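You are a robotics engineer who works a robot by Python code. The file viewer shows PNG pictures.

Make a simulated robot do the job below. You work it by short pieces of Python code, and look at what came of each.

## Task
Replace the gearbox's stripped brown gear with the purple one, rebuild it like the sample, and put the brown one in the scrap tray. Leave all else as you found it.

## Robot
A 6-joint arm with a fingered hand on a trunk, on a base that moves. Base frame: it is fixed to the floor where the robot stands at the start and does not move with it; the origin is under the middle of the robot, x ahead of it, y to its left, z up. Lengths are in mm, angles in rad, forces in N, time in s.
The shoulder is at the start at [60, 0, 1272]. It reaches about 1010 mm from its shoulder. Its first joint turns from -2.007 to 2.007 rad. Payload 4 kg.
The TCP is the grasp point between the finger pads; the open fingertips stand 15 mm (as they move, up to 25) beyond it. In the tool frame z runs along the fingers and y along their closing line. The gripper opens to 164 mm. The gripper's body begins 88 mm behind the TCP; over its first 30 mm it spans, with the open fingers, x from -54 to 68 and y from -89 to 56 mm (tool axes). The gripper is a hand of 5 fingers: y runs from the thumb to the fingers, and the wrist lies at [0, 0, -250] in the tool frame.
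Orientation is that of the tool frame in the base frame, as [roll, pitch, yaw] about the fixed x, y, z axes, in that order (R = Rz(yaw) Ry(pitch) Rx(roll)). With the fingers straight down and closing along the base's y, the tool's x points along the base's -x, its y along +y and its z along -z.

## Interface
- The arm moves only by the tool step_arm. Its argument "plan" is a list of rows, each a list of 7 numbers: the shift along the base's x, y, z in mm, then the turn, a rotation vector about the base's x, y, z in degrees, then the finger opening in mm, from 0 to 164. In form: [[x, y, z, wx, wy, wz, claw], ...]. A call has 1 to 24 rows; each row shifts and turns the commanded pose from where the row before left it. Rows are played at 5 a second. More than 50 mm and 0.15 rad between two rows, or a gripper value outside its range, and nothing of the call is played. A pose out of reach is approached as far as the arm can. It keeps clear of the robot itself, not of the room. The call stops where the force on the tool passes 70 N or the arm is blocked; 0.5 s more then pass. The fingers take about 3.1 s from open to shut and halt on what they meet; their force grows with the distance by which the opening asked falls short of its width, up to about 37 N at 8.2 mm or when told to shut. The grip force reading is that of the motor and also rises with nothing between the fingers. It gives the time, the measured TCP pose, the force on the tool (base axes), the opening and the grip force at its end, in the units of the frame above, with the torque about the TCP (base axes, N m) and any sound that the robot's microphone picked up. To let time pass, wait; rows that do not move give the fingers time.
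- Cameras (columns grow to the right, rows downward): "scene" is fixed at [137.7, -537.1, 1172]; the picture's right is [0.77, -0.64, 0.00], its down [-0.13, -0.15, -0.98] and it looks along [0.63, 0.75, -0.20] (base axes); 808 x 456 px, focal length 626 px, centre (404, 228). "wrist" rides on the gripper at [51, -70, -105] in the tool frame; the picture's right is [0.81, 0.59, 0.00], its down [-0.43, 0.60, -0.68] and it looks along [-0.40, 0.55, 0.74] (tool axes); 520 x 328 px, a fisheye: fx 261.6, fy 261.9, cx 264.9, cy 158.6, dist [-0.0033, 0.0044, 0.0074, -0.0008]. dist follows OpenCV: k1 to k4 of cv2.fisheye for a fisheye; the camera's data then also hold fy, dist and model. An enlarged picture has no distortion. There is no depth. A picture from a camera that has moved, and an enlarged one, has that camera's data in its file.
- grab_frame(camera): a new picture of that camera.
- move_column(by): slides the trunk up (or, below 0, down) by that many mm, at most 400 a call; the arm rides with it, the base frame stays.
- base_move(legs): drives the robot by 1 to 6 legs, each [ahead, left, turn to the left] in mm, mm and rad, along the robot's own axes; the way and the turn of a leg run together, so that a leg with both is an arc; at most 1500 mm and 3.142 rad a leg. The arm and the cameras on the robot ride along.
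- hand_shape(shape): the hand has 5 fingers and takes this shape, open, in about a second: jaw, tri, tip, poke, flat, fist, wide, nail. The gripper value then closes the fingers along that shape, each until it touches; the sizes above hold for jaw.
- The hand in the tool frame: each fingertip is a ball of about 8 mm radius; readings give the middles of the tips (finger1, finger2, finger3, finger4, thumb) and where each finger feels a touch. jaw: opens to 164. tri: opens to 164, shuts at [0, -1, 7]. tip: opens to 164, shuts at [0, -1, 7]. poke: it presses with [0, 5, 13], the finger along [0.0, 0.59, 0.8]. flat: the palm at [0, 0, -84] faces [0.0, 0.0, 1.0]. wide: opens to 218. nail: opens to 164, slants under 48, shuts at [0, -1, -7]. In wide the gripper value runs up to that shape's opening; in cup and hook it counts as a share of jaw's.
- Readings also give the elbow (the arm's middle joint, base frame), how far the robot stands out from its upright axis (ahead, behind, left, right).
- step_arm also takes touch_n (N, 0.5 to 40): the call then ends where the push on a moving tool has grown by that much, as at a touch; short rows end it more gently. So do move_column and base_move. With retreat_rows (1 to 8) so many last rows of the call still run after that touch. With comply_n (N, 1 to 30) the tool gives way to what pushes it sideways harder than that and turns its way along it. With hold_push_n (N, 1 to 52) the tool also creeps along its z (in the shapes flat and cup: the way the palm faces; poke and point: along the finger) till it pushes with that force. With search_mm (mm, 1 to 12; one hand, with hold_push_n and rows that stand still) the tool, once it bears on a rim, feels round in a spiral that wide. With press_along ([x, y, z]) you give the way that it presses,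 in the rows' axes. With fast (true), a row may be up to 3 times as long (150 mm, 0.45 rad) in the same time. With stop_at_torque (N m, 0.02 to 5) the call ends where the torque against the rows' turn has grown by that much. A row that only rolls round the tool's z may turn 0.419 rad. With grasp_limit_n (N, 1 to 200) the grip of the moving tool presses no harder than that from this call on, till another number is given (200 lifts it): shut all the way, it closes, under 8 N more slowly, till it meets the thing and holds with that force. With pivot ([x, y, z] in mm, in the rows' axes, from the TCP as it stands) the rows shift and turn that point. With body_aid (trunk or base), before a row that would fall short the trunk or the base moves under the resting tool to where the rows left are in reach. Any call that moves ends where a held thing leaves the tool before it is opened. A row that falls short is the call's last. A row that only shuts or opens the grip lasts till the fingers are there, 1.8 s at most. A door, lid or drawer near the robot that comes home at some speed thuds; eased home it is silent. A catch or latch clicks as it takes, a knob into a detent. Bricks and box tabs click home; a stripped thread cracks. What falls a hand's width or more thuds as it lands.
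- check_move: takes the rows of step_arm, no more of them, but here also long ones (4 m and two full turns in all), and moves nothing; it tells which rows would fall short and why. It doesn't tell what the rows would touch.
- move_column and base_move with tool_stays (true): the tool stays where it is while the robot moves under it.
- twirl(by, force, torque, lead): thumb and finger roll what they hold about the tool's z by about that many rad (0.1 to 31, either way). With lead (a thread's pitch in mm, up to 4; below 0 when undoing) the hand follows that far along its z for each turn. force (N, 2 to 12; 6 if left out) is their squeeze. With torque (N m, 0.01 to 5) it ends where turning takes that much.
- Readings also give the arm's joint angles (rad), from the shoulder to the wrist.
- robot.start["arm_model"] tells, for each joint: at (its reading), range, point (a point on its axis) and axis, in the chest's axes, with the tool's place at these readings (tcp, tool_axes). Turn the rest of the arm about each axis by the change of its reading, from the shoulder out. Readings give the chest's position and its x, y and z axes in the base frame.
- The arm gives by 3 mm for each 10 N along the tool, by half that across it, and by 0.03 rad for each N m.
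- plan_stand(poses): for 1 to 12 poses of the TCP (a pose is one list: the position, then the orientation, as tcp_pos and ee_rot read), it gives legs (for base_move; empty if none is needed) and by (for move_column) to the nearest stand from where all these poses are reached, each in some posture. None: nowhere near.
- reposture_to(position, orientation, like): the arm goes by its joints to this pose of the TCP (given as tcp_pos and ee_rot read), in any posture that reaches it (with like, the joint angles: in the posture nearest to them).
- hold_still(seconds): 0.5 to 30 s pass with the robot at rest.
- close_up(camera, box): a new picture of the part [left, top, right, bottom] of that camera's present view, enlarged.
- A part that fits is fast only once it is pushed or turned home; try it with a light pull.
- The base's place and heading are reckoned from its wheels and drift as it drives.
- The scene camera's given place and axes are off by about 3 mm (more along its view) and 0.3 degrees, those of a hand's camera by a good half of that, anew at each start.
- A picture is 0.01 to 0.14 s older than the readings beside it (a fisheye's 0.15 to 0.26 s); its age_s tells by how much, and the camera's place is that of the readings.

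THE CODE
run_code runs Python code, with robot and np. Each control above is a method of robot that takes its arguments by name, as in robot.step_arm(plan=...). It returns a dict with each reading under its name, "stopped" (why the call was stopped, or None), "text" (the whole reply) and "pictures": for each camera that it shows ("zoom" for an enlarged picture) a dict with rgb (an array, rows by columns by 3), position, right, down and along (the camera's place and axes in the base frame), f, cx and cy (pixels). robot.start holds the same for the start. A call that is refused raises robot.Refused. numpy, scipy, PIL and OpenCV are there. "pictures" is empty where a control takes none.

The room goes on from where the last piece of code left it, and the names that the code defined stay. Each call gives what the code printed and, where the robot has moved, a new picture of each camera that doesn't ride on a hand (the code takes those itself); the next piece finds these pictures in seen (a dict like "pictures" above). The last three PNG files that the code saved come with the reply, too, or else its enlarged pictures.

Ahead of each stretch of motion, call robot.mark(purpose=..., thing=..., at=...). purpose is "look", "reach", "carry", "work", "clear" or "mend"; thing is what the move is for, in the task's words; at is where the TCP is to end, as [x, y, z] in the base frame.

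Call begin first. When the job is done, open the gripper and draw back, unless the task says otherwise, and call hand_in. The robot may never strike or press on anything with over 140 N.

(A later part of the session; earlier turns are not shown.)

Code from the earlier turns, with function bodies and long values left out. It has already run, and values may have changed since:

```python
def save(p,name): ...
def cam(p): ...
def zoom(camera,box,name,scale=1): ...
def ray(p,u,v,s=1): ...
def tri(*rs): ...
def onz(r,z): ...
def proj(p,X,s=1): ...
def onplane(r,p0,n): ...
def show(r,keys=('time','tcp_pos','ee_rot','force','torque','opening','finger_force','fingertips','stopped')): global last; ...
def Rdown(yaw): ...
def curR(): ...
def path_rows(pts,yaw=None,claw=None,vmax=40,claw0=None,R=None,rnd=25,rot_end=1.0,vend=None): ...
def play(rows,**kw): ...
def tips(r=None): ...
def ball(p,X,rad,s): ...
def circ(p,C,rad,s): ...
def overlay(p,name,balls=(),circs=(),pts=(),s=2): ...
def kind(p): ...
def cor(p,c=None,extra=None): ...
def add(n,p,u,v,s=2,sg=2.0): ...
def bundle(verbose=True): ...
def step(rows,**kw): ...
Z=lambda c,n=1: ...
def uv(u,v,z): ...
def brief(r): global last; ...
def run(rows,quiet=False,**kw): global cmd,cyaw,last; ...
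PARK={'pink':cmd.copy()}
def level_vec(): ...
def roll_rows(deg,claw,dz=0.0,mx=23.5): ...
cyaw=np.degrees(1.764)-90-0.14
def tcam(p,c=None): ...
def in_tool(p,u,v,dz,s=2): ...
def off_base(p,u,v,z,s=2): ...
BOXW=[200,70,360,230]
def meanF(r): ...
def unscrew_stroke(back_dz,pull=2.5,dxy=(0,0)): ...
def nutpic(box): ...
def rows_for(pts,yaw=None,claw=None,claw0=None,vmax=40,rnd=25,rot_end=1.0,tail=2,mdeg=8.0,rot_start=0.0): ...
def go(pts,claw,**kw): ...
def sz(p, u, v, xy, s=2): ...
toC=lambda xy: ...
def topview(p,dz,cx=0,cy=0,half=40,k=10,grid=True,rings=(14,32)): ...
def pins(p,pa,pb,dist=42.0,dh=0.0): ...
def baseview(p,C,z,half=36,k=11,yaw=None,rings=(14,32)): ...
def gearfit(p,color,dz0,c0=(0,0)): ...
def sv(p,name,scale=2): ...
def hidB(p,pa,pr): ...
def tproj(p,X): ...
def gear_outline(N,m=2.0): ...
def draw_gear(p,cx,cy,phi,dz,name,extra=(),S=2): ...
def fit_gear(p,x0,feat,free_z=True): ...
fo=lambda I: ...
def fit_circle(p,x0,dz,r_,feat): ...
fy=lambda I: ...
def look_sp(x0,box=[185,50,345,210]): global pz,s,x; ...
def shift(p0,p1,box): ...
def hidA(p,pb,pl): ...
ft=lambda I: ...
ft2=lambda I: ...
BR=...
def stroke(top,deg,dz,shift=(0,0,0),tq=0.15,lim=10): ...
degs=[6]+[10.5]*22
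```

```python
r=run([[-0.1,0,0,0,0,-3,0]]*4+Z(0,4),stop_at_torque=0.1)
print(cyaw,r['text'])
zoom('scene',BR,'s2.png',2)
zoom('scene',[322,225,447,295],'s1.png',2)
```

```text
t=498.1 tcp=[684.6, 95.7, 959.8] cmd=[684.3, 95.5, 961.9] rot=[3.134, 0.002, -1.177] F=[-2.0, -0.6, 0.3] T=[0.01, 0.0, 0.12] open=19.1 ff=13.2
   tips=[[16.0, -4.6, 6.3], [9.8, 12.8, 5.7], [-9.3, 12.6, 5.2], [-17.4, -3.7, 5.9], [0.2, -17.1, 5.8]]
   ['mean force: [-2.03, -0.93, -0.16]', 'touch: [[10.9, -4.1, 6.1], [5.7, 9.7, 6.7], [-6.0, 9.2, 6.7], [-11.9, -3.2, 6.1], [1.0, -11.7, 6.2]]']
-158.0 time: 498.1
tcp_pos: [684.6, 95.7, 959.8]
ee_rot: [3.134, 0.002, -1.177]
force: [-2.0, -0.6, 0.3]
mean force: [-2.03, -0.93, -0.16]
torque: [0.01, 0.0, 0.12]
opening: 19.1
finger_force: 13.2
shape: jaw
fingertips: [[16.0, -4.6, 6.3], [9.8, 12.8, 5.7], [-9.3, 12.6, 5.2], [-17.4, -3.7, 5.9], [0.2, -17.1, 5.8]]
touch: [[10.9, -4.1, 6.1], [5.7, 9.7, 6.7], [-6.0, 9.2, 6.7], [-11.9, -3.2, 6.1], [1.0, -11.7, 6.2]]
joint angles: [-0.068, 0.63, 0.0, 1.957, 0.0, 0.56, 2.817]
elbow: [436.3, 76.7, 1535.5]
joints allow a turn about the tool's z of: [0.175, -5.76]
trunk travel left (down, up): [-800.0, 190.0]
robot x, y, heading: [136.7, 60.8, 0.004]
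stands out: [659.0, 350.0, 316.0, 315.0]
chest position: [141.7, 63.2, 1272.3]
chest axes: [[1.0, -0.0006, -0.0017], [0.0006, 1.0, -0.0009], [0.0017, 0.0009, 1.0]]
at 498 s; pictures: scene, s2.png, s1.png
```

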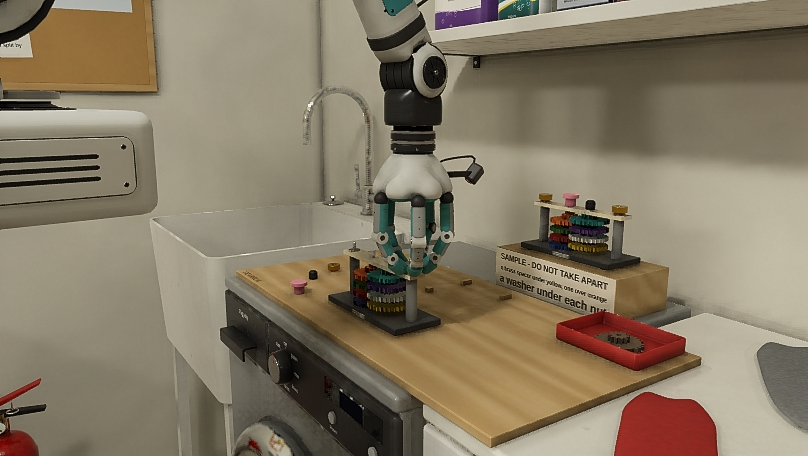

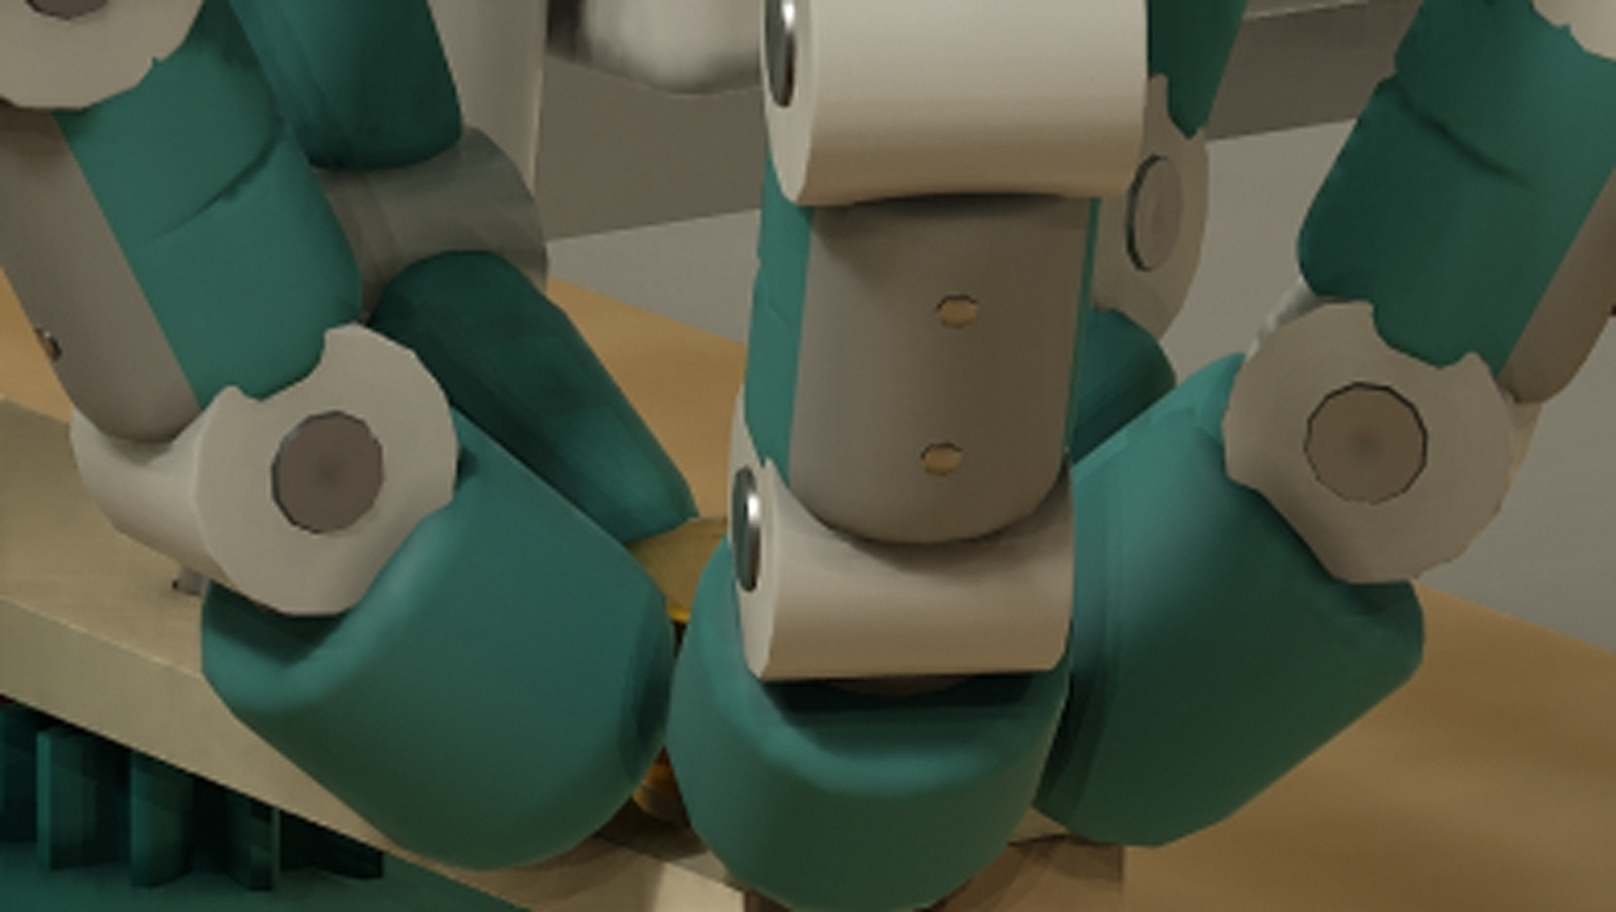

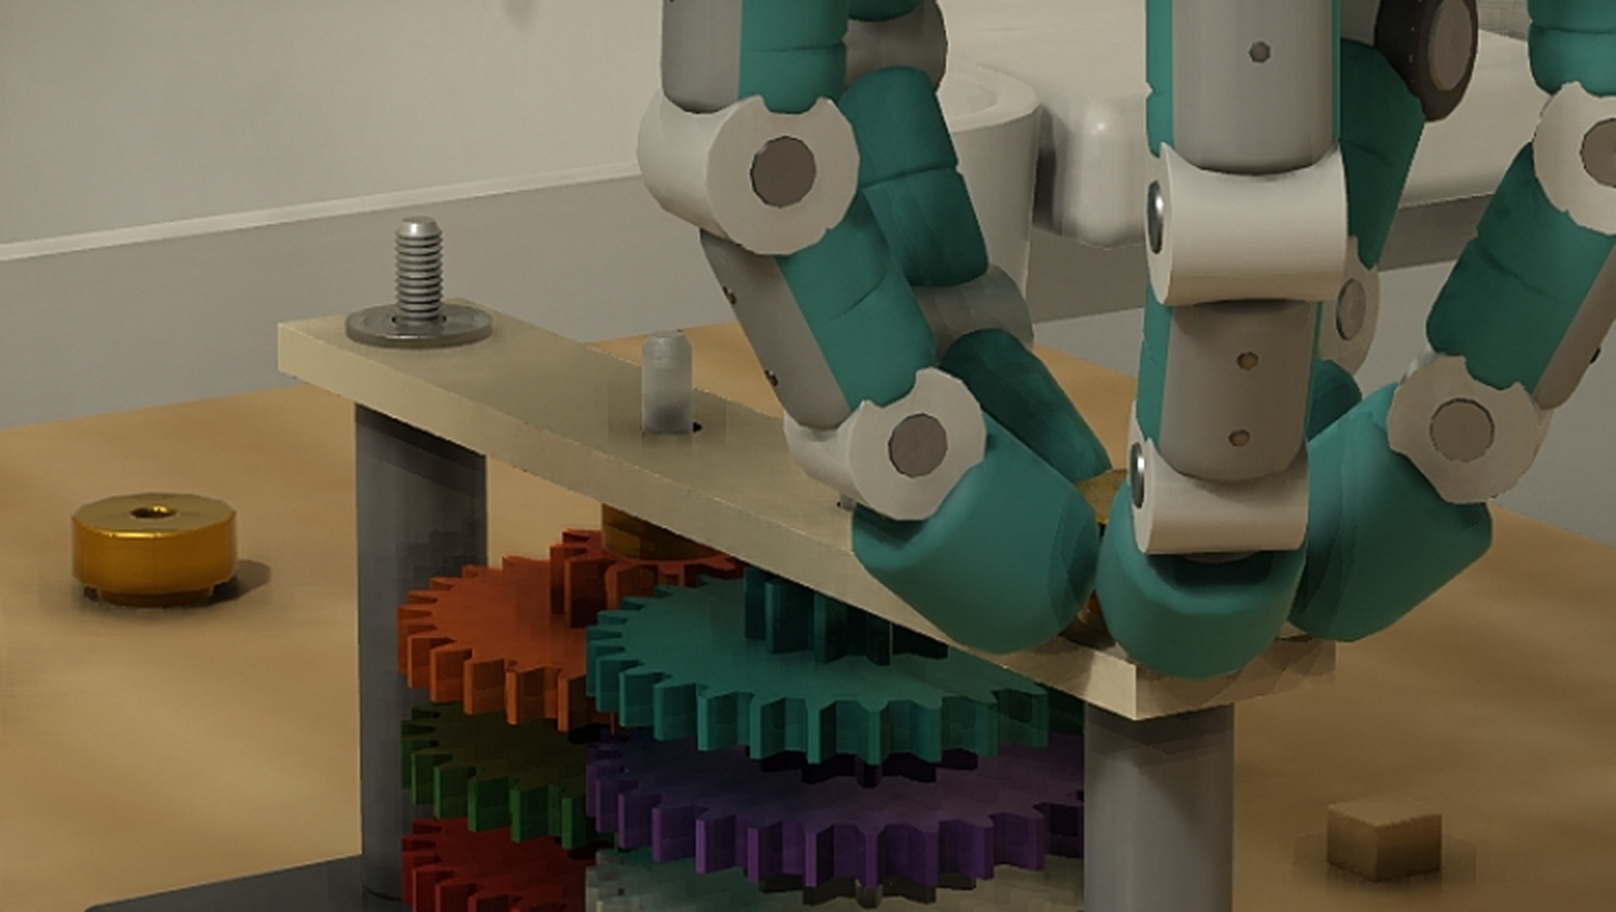

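```python
run([[-0.4,-0.2,0.4,0,0,0,31]]+roll_rows(-70-cyaw,31))
run(Z(0,2),grasp_limit_n=15)
r=run([[0,0,-0.01,0,0,-4.5,0]]*19+Z(0,3),stop_at_torque=0.18)
print(cyaw,r['text'])
zoom('scene',BR,'s2.png',2)
zoom('scene',[322,225,447,295],'s1.png',2)
```

```text
t=500.6 tcp=[684.3, 95.7, 960.1] cmd=[683.9, 95.3, 962.3] rot=[3.141, 0.004, 0.354] F=[0.6, 0.3, 0.5] T=[0.01, 0.03, 0.01] open=29.3 ff=0.0
   tips=[[21.8, -6.7, 6.4], [14.4, 19.2, 6.4], [-13.9, 19.1, 6.6], [-22.8, -8.1, 6.6], [-0.5, -23.4, 7.9]]
   []
t=501.9 tcp=[684.3, 96.1, 960.4] cmd=[683.9, 95.3, 962.3] rot=[3.141, 0.006, 0.352] F=[-0.3, 1.3, -0.4] T=[0.03, -0.02, 0.02] open=17.5 ff=15.1
   tips=[[17.1, -4.8, 6.5], [10.1, 13.9, 7.0], [-9.1, 13.3, 7.0], [-14.6, -5.3, 5.4], [-0.7, -15.7, 6.6]]
   ['mean force: [-0.18, 0.06, 0.01]', 'touch: [[11.9, -5.0, 6.0], [8.0, 9.4, 7.3], [-6.3, 7.8, 6.9], [-11.2, -3.7, 5.5], [0.9, -11.9, 6.4]]']
t=505.9 tcp=[684.5, 96.6, 960.2] cmd=[683.9, 95.3, 962.2] rot=[3.14, 0.003, -0.262] F=[-0.8, -0.5, 0.5] T=[0.0, -0.04, 0.14] open=17.4 ff=15.3
   tips=[[17.1, -4.8, 6.5], [10.1, 13.9, 7.0], [-9.3, 12.3, 6.1], [-14.4, -4.9, 5.7], [0.8, -16.6, 7.1]]
   ['touch: [[12.3, -4.4, 5.6], [9.2, 8.6, 6.8], [-6.0, 8.1, 6.3], [-9.8, -2.7, 5.6], [0.7, -12.0, 7.3]]', 'stopped in row 9: the torque grew by the amount asked; the commanded pose is now the measured one']
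-105.15149423242757 time: 505.9
tcp_pos: [684.5, 96.6, 960.2]
ee_rot: [3.14, 0.003, -0.262]
force: [-0.8, -0.5, 0.5]
torque: [0.0, -0.04, 0.14]
opening: 17.4
finger_force: 15.3
shape: jaw
fingertips: [[17.1, -4.8, 6.5], [10.1, 13.9, 7.0], [-9.3, 12.3, 6.1], [-14.4, -4.9, 5.7], [0.8, -16.6, 7.1]]
touch: [[12.3, -4.4, 5.6], [9.2, 8.6, 6.8], [-6.0, 8.1, 6.3], [-9.8, -2.7, 5.6], [0.7, -12.0, 7.3]]
joint angles: [-0.07, 0.628, 0.0, 1.96, 0.0, 0.557, 1.902]
elbow: [437.2, 81.7, 1535.9]
joints allow a turn about the tool's z of: [1.047, -4.887]
trunk travel left (down, up): [-800.0, 190.0]
robot x, y, heading: [136.7, 60.8, 0.004]
stands out: [637.0, 350.0, 316.0, 315.0]
chest position: [141.5, 63.2, 1272.3]
chest axes: [[1.0, -0.0006, -0.0015], [0.0006, 1.0, -0.001], [0.0015, 0.001, 1.0]]
stopped in row 9: the torque grew by the amount asked; the commanded pose is now the measured one
at 506 s; pictures: scene, s2.png, s1.png
```

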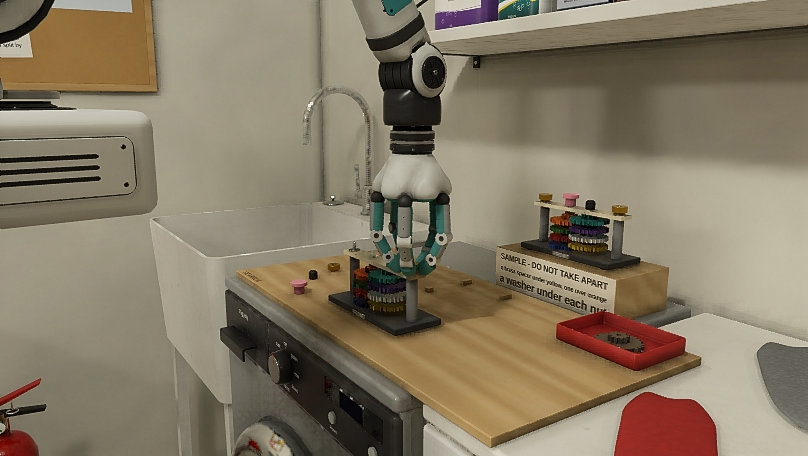

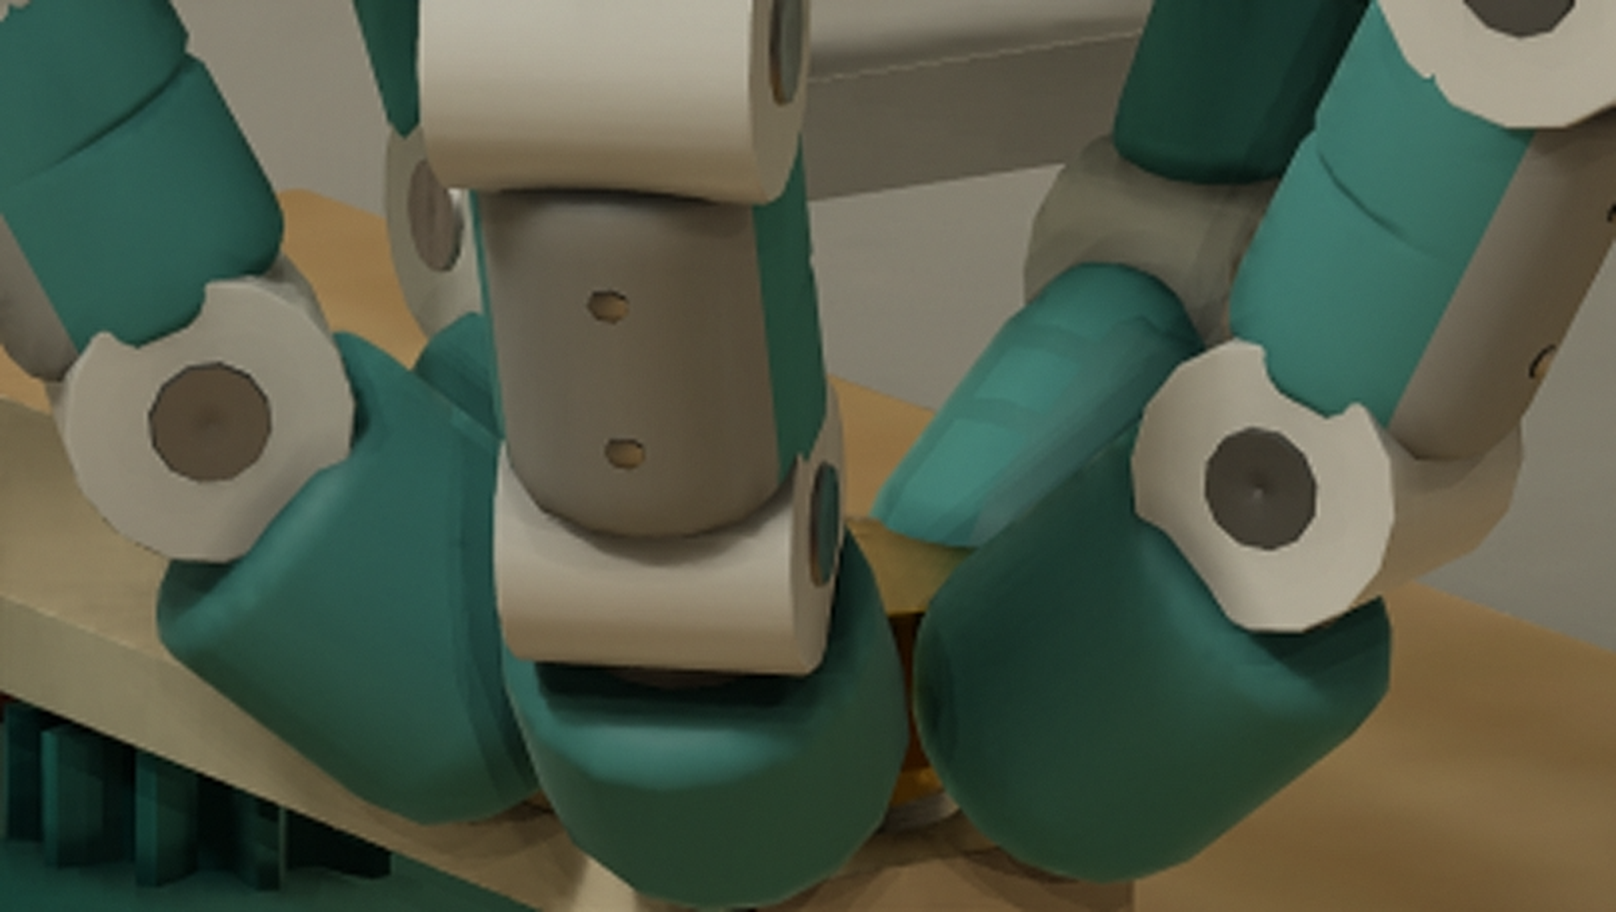

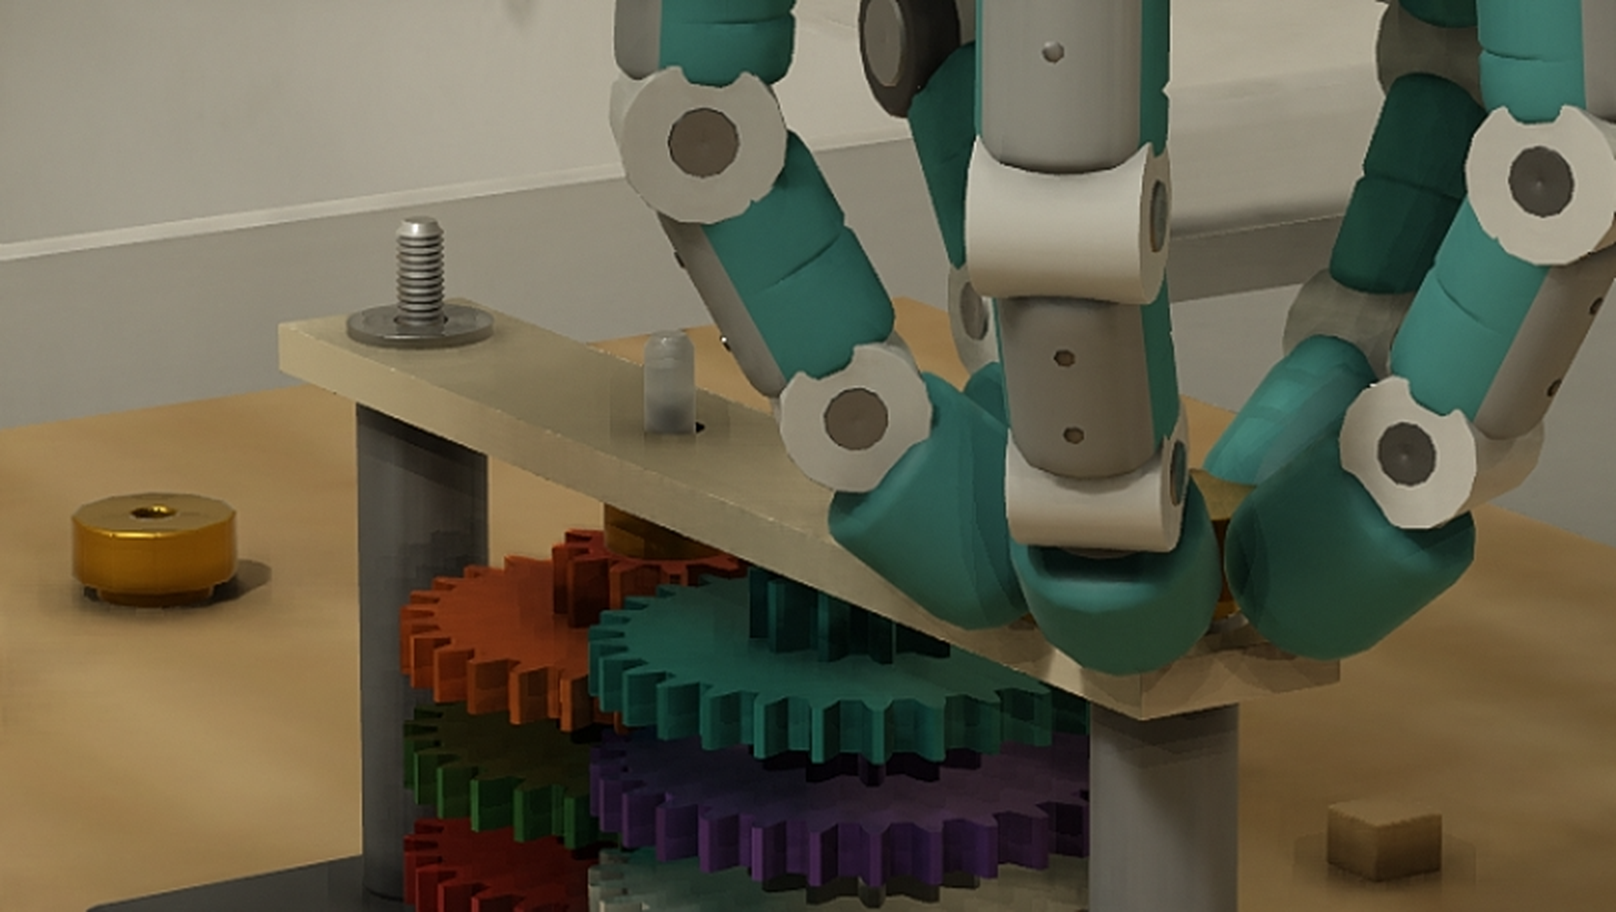

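```python
cmd=np.array([684.8,96.2,960.5])
robot.mark(purpose='clear',thing='right nut',at=[685,96,990])
run([[0,0,0.3,0,0,0,40]])
robot.mark(purpose='reach',thing='left nut',at=[772.8,421.7,878.0])
r=go([[685,97,995],[745,310,985],[772.8,421.7,945],[772.8,421.7,900]],claw=42,yaw=178,vmax=28,rnd=25,tail=3,mdeg=22,rot_start=0.08,rot_end=0.92)
pw=zoom('wrist',BOXW,'w1.png',2)
ps=zoom('scene',[322,225,447,295],'s1.png',2)
zoom('scene',[385,252,435,280],'s2.png',2)
```

```text
t=507.2 tcp=[684.2, 95.1, 961.8] cmd=[684.8, 96.2, 960.8] rot=[3.139, 0.006, -0.269] F=[0.4, 0.6, 0.0] T=[0.01, 0.03, 0.01] open=40.6 ff=0.1
   tips=[[26.7, -9.5, 8.3], [16.8, 23.2, 7.5], [-15.5, 23.2, 6.2], [-25.4, -9.1, 7.0], [0.7, -27.7, 7.3]]
   []
t=512.1 tcp=[769.6, 422.3, 898.7] cmd=[772.8, 421.7, 900.0] rot=[3.139, 0.001, -1.616] F=[-0.6, 0.2, 0.5] T=[-0.05, 0.01, 0.01] open=41.5 ff=0.0
   tips=[[27.2, -9.3, 7.0], [16.8, 23.2, 7.5], [-15.5, 23.2, 6.2], [-26.4, -8.9, 6.7], [1.1, -29.1, 7.6]]
   ['mean force: [0.34, -0.05, -0.09]']
at 512 s; pictures: scene, w1.png, s1.png, s2.png
```

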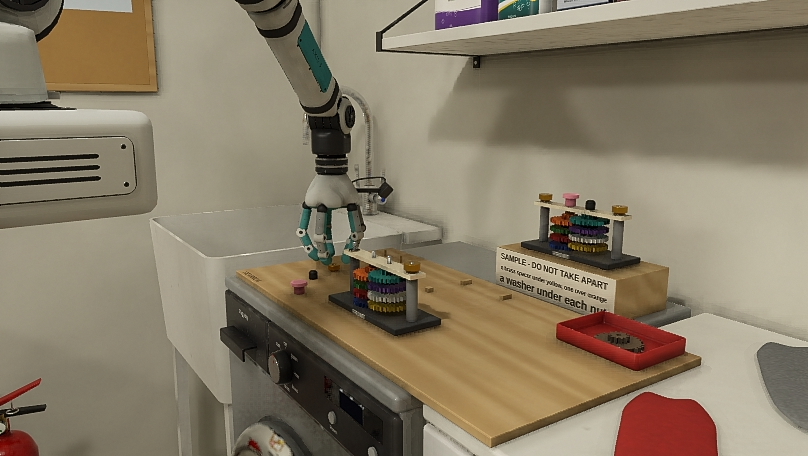

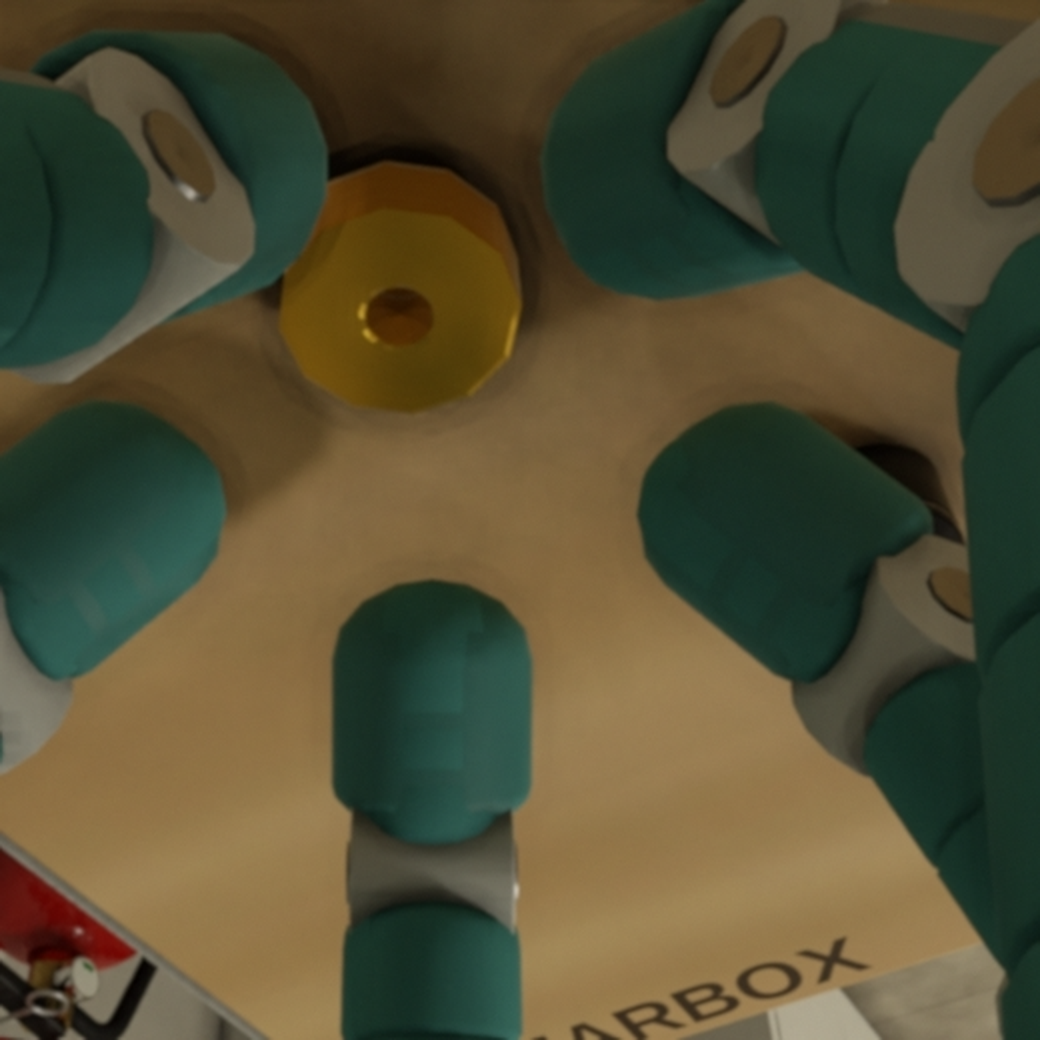

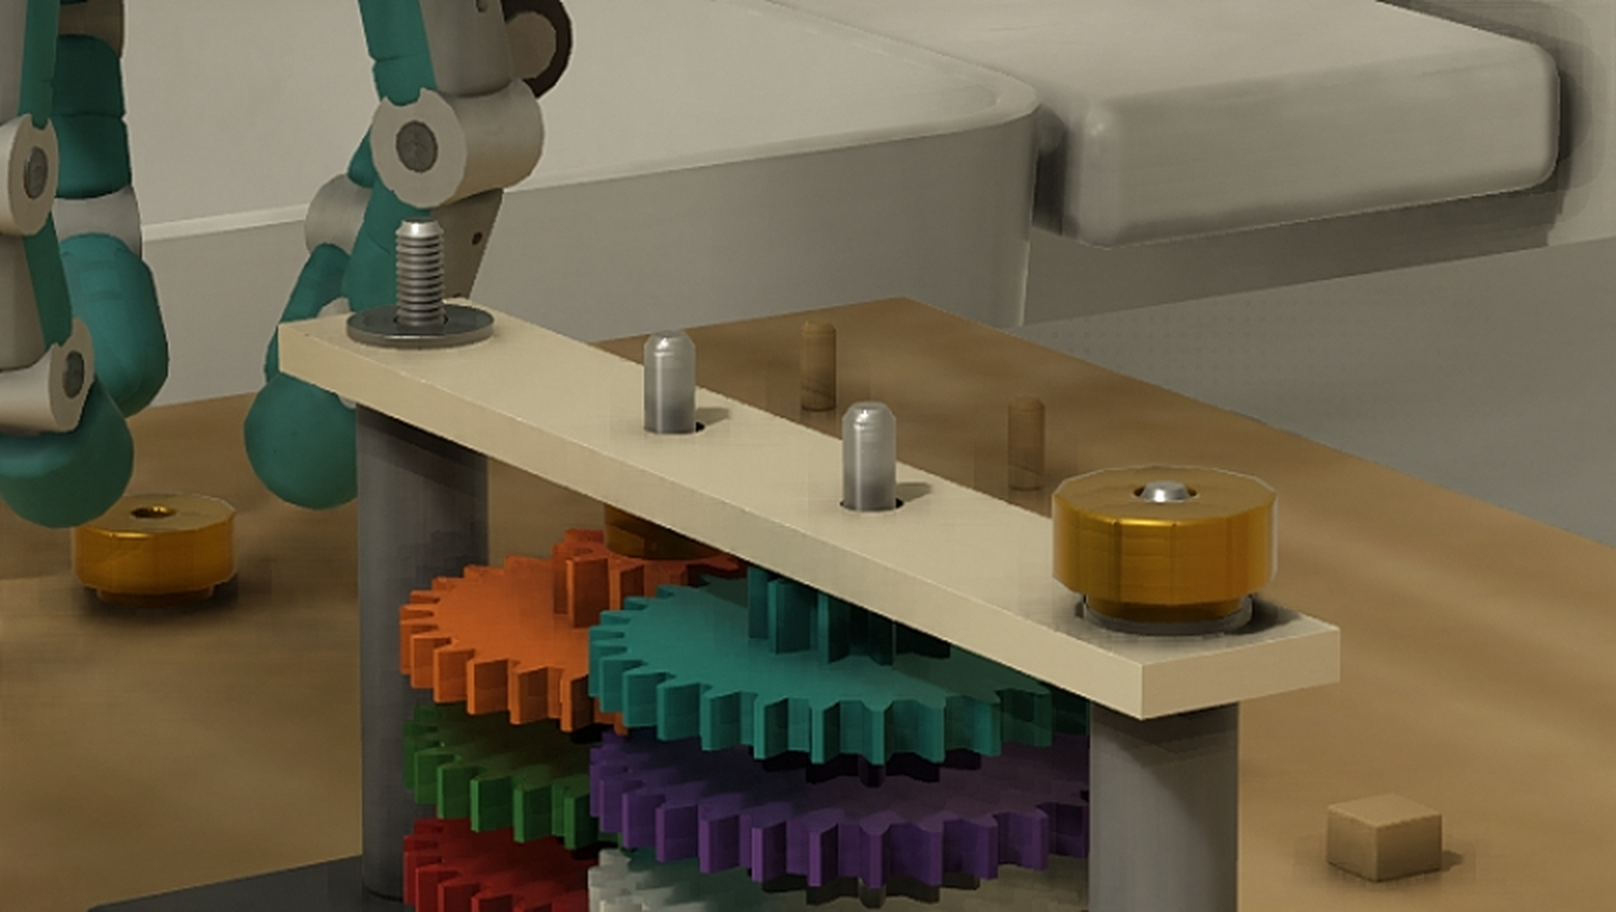

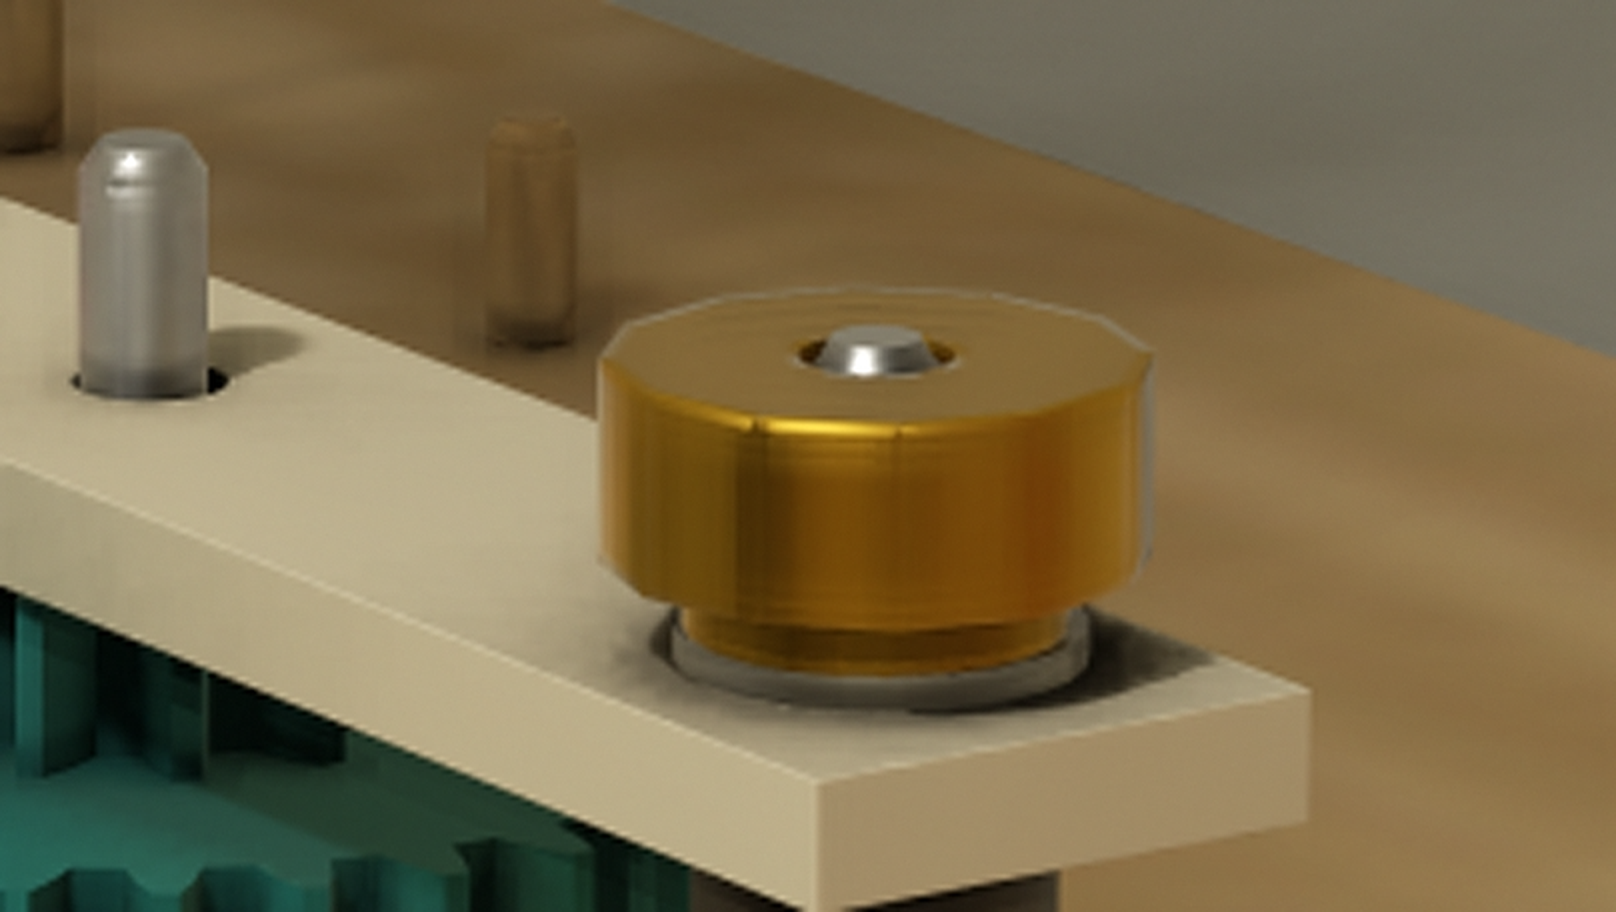

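```python
import inspect
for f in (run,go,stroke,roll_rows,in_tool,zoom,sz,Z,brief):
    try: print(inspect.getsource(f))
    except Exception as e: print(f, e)
print(cmd,cyaw,PARK)
pw=zoom('wrist',BOXW,'w',2)
ps=robot.grab_frame(camera='scene')['pictures']['scene']; sv(ps,'s')
```

```text
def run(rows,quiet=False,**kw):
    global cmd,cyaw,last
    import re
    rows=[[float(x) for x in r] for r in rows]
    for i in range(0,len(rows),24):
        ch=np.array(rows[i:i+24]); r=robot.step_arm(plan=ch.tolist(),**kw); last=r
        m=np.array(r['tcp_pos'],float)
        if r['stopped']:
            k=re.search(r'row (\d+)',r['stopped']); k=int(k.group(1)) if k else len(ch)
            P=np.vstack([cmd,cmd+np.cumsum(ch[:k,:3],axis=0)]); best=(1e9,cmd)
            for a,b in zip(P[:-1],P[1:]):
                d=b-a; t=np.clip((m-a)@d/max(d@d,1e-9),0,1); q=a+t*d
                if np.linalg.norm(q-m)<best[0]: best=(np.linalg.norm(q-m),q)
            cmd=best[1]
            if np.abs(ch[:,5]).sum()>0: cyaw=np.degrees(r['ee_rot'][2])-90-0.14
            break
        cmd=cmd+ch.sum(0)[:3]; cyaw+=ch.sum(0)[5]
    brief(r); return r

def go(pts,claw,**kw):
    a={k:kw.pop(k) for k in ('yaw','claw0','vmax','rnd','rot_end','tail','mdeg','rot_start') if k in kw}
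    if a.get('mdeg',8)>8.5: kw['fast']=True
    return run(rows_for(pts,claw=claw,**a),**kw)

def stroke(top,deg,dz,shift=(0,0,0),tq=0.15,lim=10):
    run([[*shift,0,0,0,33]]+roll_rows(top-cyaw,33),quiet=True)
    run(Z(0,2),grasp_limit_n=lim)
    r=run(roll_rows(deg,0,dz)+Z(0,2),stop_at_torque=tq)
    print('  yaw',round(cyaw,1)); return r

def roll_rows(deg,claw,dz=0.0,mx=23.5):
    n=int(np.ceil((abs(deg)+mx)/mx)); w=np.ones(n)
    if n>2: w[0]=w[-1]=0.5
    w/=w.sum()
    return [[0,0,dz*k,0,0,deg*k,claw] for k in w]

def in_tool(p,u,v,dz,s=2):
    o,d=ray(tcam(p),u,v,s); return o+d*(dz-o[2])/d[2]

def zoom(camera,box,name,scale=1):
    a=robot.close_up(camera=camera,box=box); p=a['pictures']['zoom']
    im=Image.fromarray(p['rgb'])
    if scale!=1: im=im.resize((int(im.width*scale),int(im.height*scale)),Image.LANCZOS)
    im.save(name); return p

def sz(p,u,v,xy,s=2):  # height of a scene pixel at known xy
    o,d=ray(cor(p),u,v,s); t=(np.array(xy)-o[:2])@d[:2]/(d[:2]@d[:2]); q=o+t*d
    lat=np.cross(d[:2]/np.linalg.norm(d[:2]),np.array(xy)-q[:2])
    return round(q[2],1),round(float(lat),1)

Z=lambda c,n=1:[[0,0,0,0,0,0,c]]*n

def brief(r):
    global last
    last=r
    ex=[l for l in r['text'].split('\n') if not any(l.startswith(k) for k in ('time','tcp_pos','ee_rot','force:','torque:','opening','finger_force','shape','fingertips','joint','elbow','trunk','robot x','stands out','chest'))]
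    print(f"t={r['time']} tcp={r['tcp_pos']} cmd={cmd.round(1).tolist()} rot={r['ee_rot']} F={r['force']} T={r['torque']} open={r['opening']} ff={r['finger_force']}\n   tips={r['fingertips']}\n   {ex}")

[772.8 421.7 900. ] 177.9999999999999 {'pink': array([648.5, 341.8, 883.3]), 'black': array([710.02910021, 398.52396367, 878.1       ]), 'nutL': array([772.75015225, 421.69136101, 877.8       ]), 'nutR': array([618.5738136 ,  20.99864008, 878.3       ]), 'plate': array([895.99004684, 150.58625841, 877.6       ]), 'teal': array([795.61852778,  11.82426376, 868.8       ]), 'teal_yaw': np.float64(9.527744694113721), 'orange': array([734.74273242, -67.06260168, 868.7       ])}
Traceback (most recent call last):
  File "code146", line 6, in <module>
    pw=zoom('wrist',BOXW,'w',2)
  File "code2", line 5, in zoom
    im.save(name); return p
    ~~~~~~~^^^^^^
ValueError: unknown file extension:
at 512 s; pictures: 570_zoom.png
```

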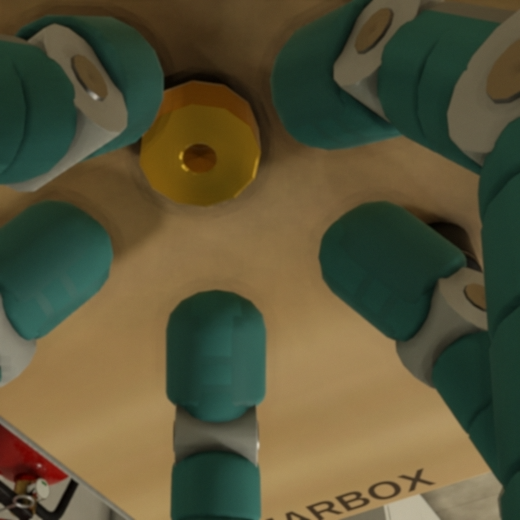

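```python
pw=zoom('wrist',BOXW,'w.png',2)
off=(Rdown(cyaw)@in_tool(pw,399,316,25))[:2]; print(off)
tgt=np.array([cmd[0]+off[0],cmd[1]+off[1],879.2])
robot.mark(purpose='reach',thing='left nut',at=tgt.tolist())
d=tgt-cmd
run([[d[0]*0.6,d[1]*0.6,-4,0,0,0,42],[d[0]*0.4,d[1]*0.4,-7,0,0,0,42],[0,0,-6,0,0,0,42],[0,0,d[2]+17,0,0,0,42]]+Z(42,2))
pw=zoom('wrist',BOXW,'w.png',2)
```

```text
[2.63531325 2.17805408]
t=513.4 tcp=[773.5, 423.1, 877.7] cmd=[775.4, 423.9, 879.2] rot=[3.139, 0.001, -1.616] F=[0.0, -0.6, 0.9] T=[-0.01, 0.0, 0.0] open=41.5 ff=0.1
   tips=[[27.2, -9.3, 7.0], [16.8, 23.2, 7.5], [-15.5, 23.2, 6.2], [-26.4, -8.9, 6.7], [1.1, -29.1, 7.6]]
   ['mean force: [-0.17, 0.3, 1.11]', 'touch: [[26.2, -10.7, 16.1], -, -, [-26.2, -10.3, 16.0], -]']
at 513 s; pictures: scene, w.png
```

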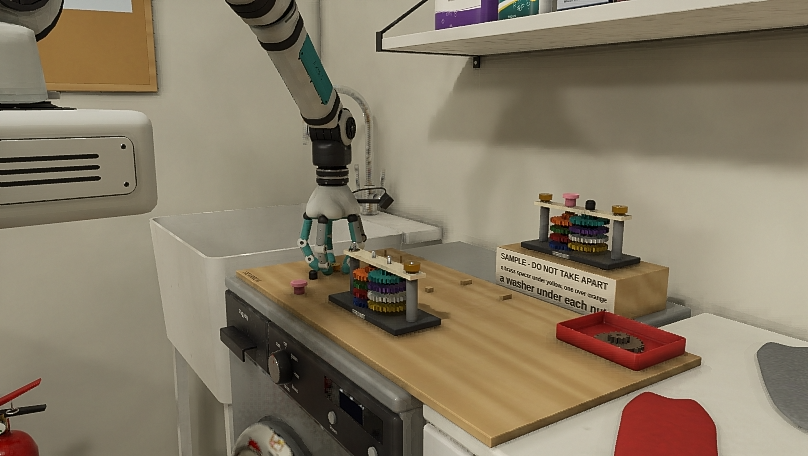

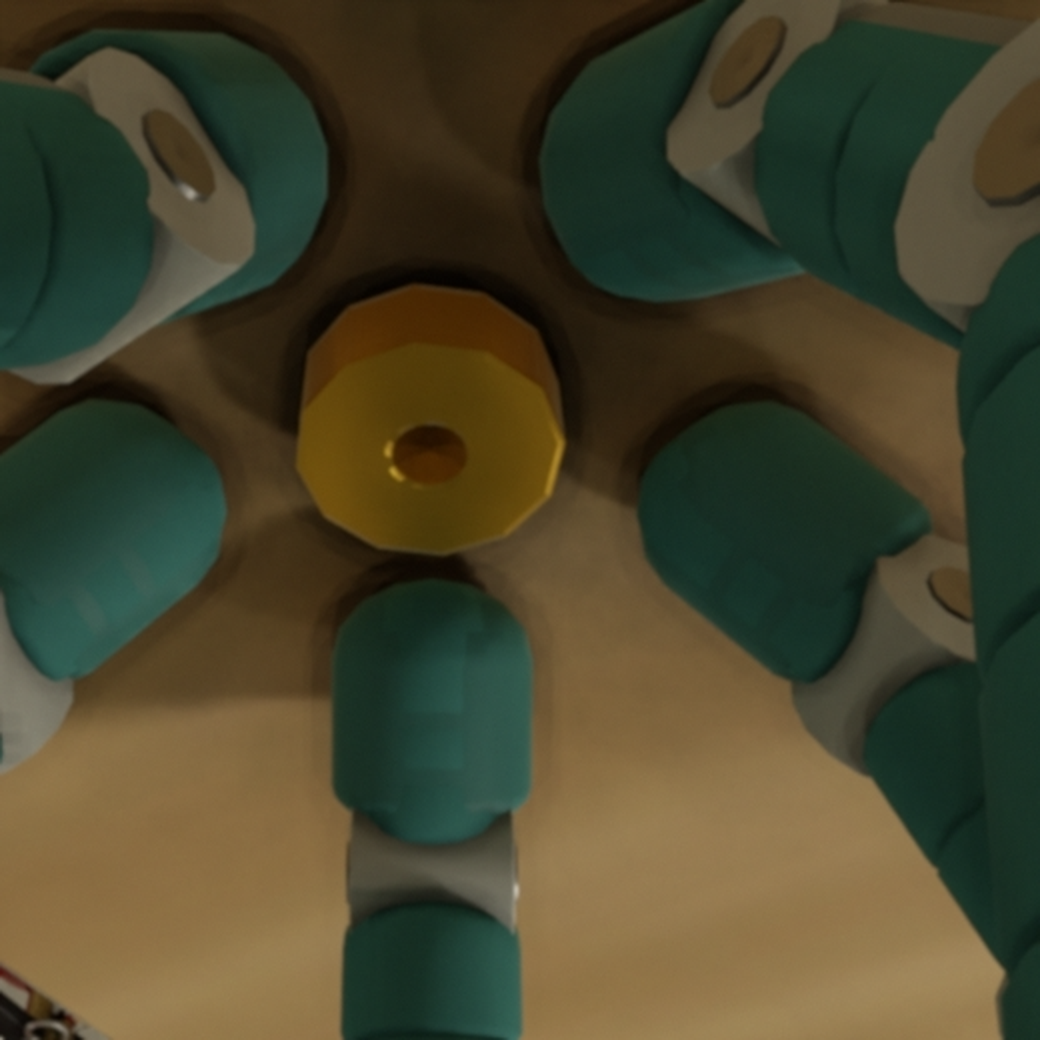

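```python
print(in_tool(pw,429,454,4.0))
r=run([[0,0,0.8,0,0,0,0]]+Z(0,2),grasp_limit_n=10)
pw=zoom('wrist',BOXW,'w.png',2)
```

```text
[-0.42934883 -0.33320856  4.        ]
t=515.2 tcp=[773.0, 423.9, 879.2] cmd=[775.4, 423.9, 880.0] rot=[3.139, 0.001, -1.616] F=[-1.2, 0.8, 0.1] T=[-0.01, 0.02, 0.01] open=17.4 ff=10.2
   tips=[[14.8, -5.4, 7.1], [9.8, 14.9, 5.6], [-9.9, 14.4, 6.1], [-14.2, -4.7, 7.2], [-0.4, -16.2, 5.6]]
   ['mean force: [-0.31, 0.1, 0.17]', 'touch: [[9.8, -3.5, 6.9], [8.1, 9.0, 7.5], [-7.7, 9.3, 5.8], [-10.6, -3.2, 7.0], [0.3, -10.7, 5.6]]']
at 515 s; pictures: scene, w.png
```

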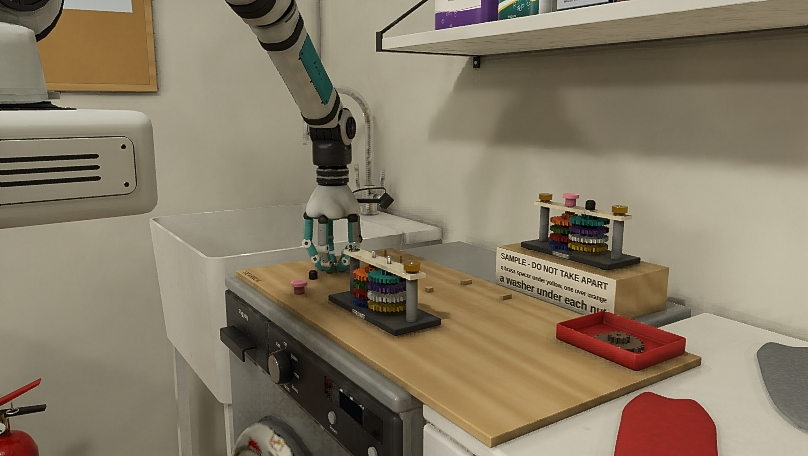

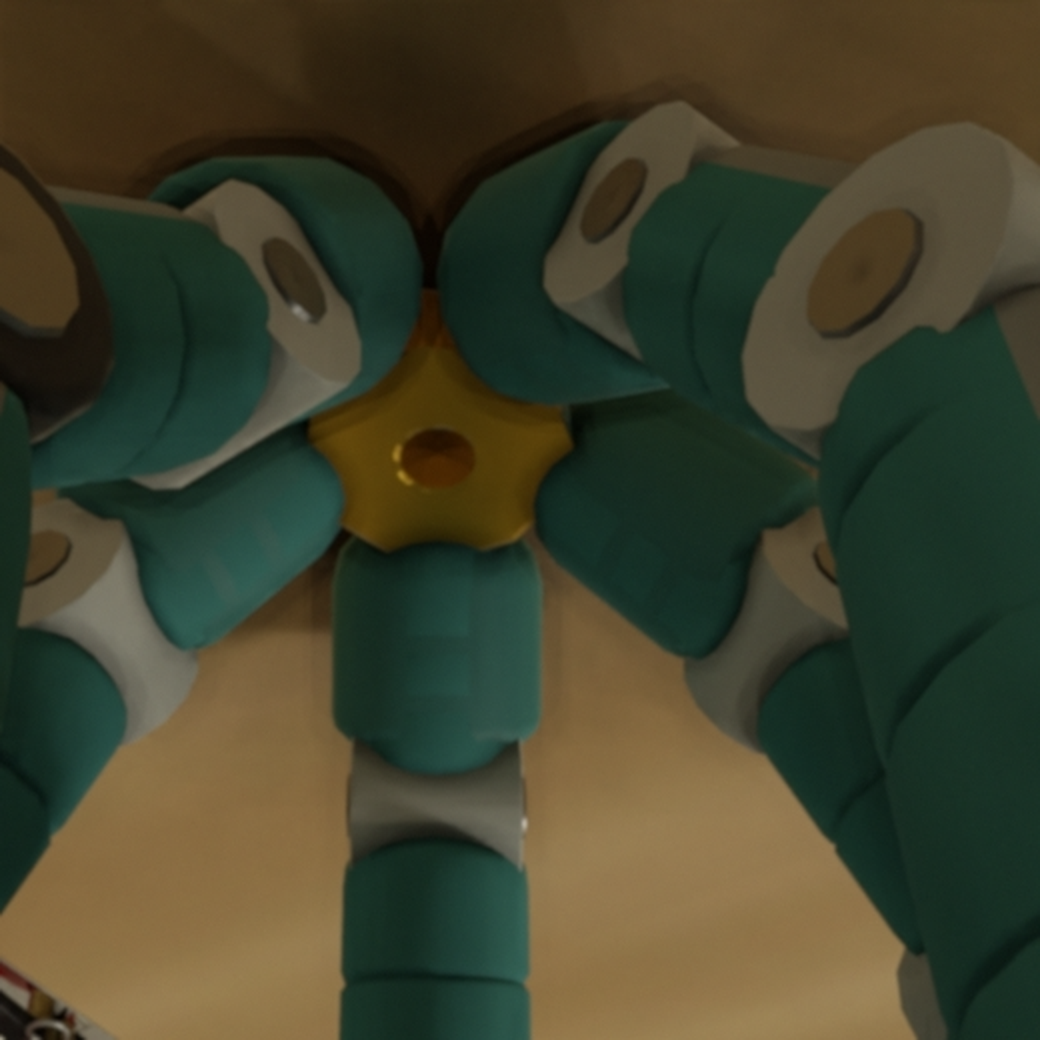

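```python
print(in_tool(pw,436,457,4.0))
robot.mark(purpose='carry',thing='left nut',at=[699.2,251.9,965.0])
c=cmd.copy()
r=go([[c[0],c[1],900],[c[0]-5,c[1]-12,975],[712,285,996],[699.2,251.9,992],[699.2,251.9,980]],0,yaw=180,tail=3)
pw=zoom('wrist',BOXW,'w.png',2)
ps=zoom('scene',[335,228,385,256],'s.png',1)
```

```text
[-0.12313372  0.30506179  4.        ]
t=517.9 tcp=[698.0, 252.4, 980.0] cmd=[699.2, 251.9, 980.0] rot=[3.141, -0.002, -1.58] F=[-0.7, 0.4, -0.4] T=[0.01, -0.01, -0.05] open=17.4 ff=10.1
   tips=[[14.8, -5.4, 7.1], [9.4, 13.6, 5.7], [-9.9, 14.4, 6.1], [-14.2, -4.7, 7.2], [-0.4, -16.2, 5.6]]
   ['mean force: [0.26, -0.14, -0.73]', 'touch: [[9.7, -2.6, 6.6], [7.9, 8.9, 6.8], [-7.7, 9.7, 6.0], [-11.8, -2.8, 7.0], [0.2, -11.5, 5.7]]']
at 518 s; pictures: scene, w.png, s.png
```

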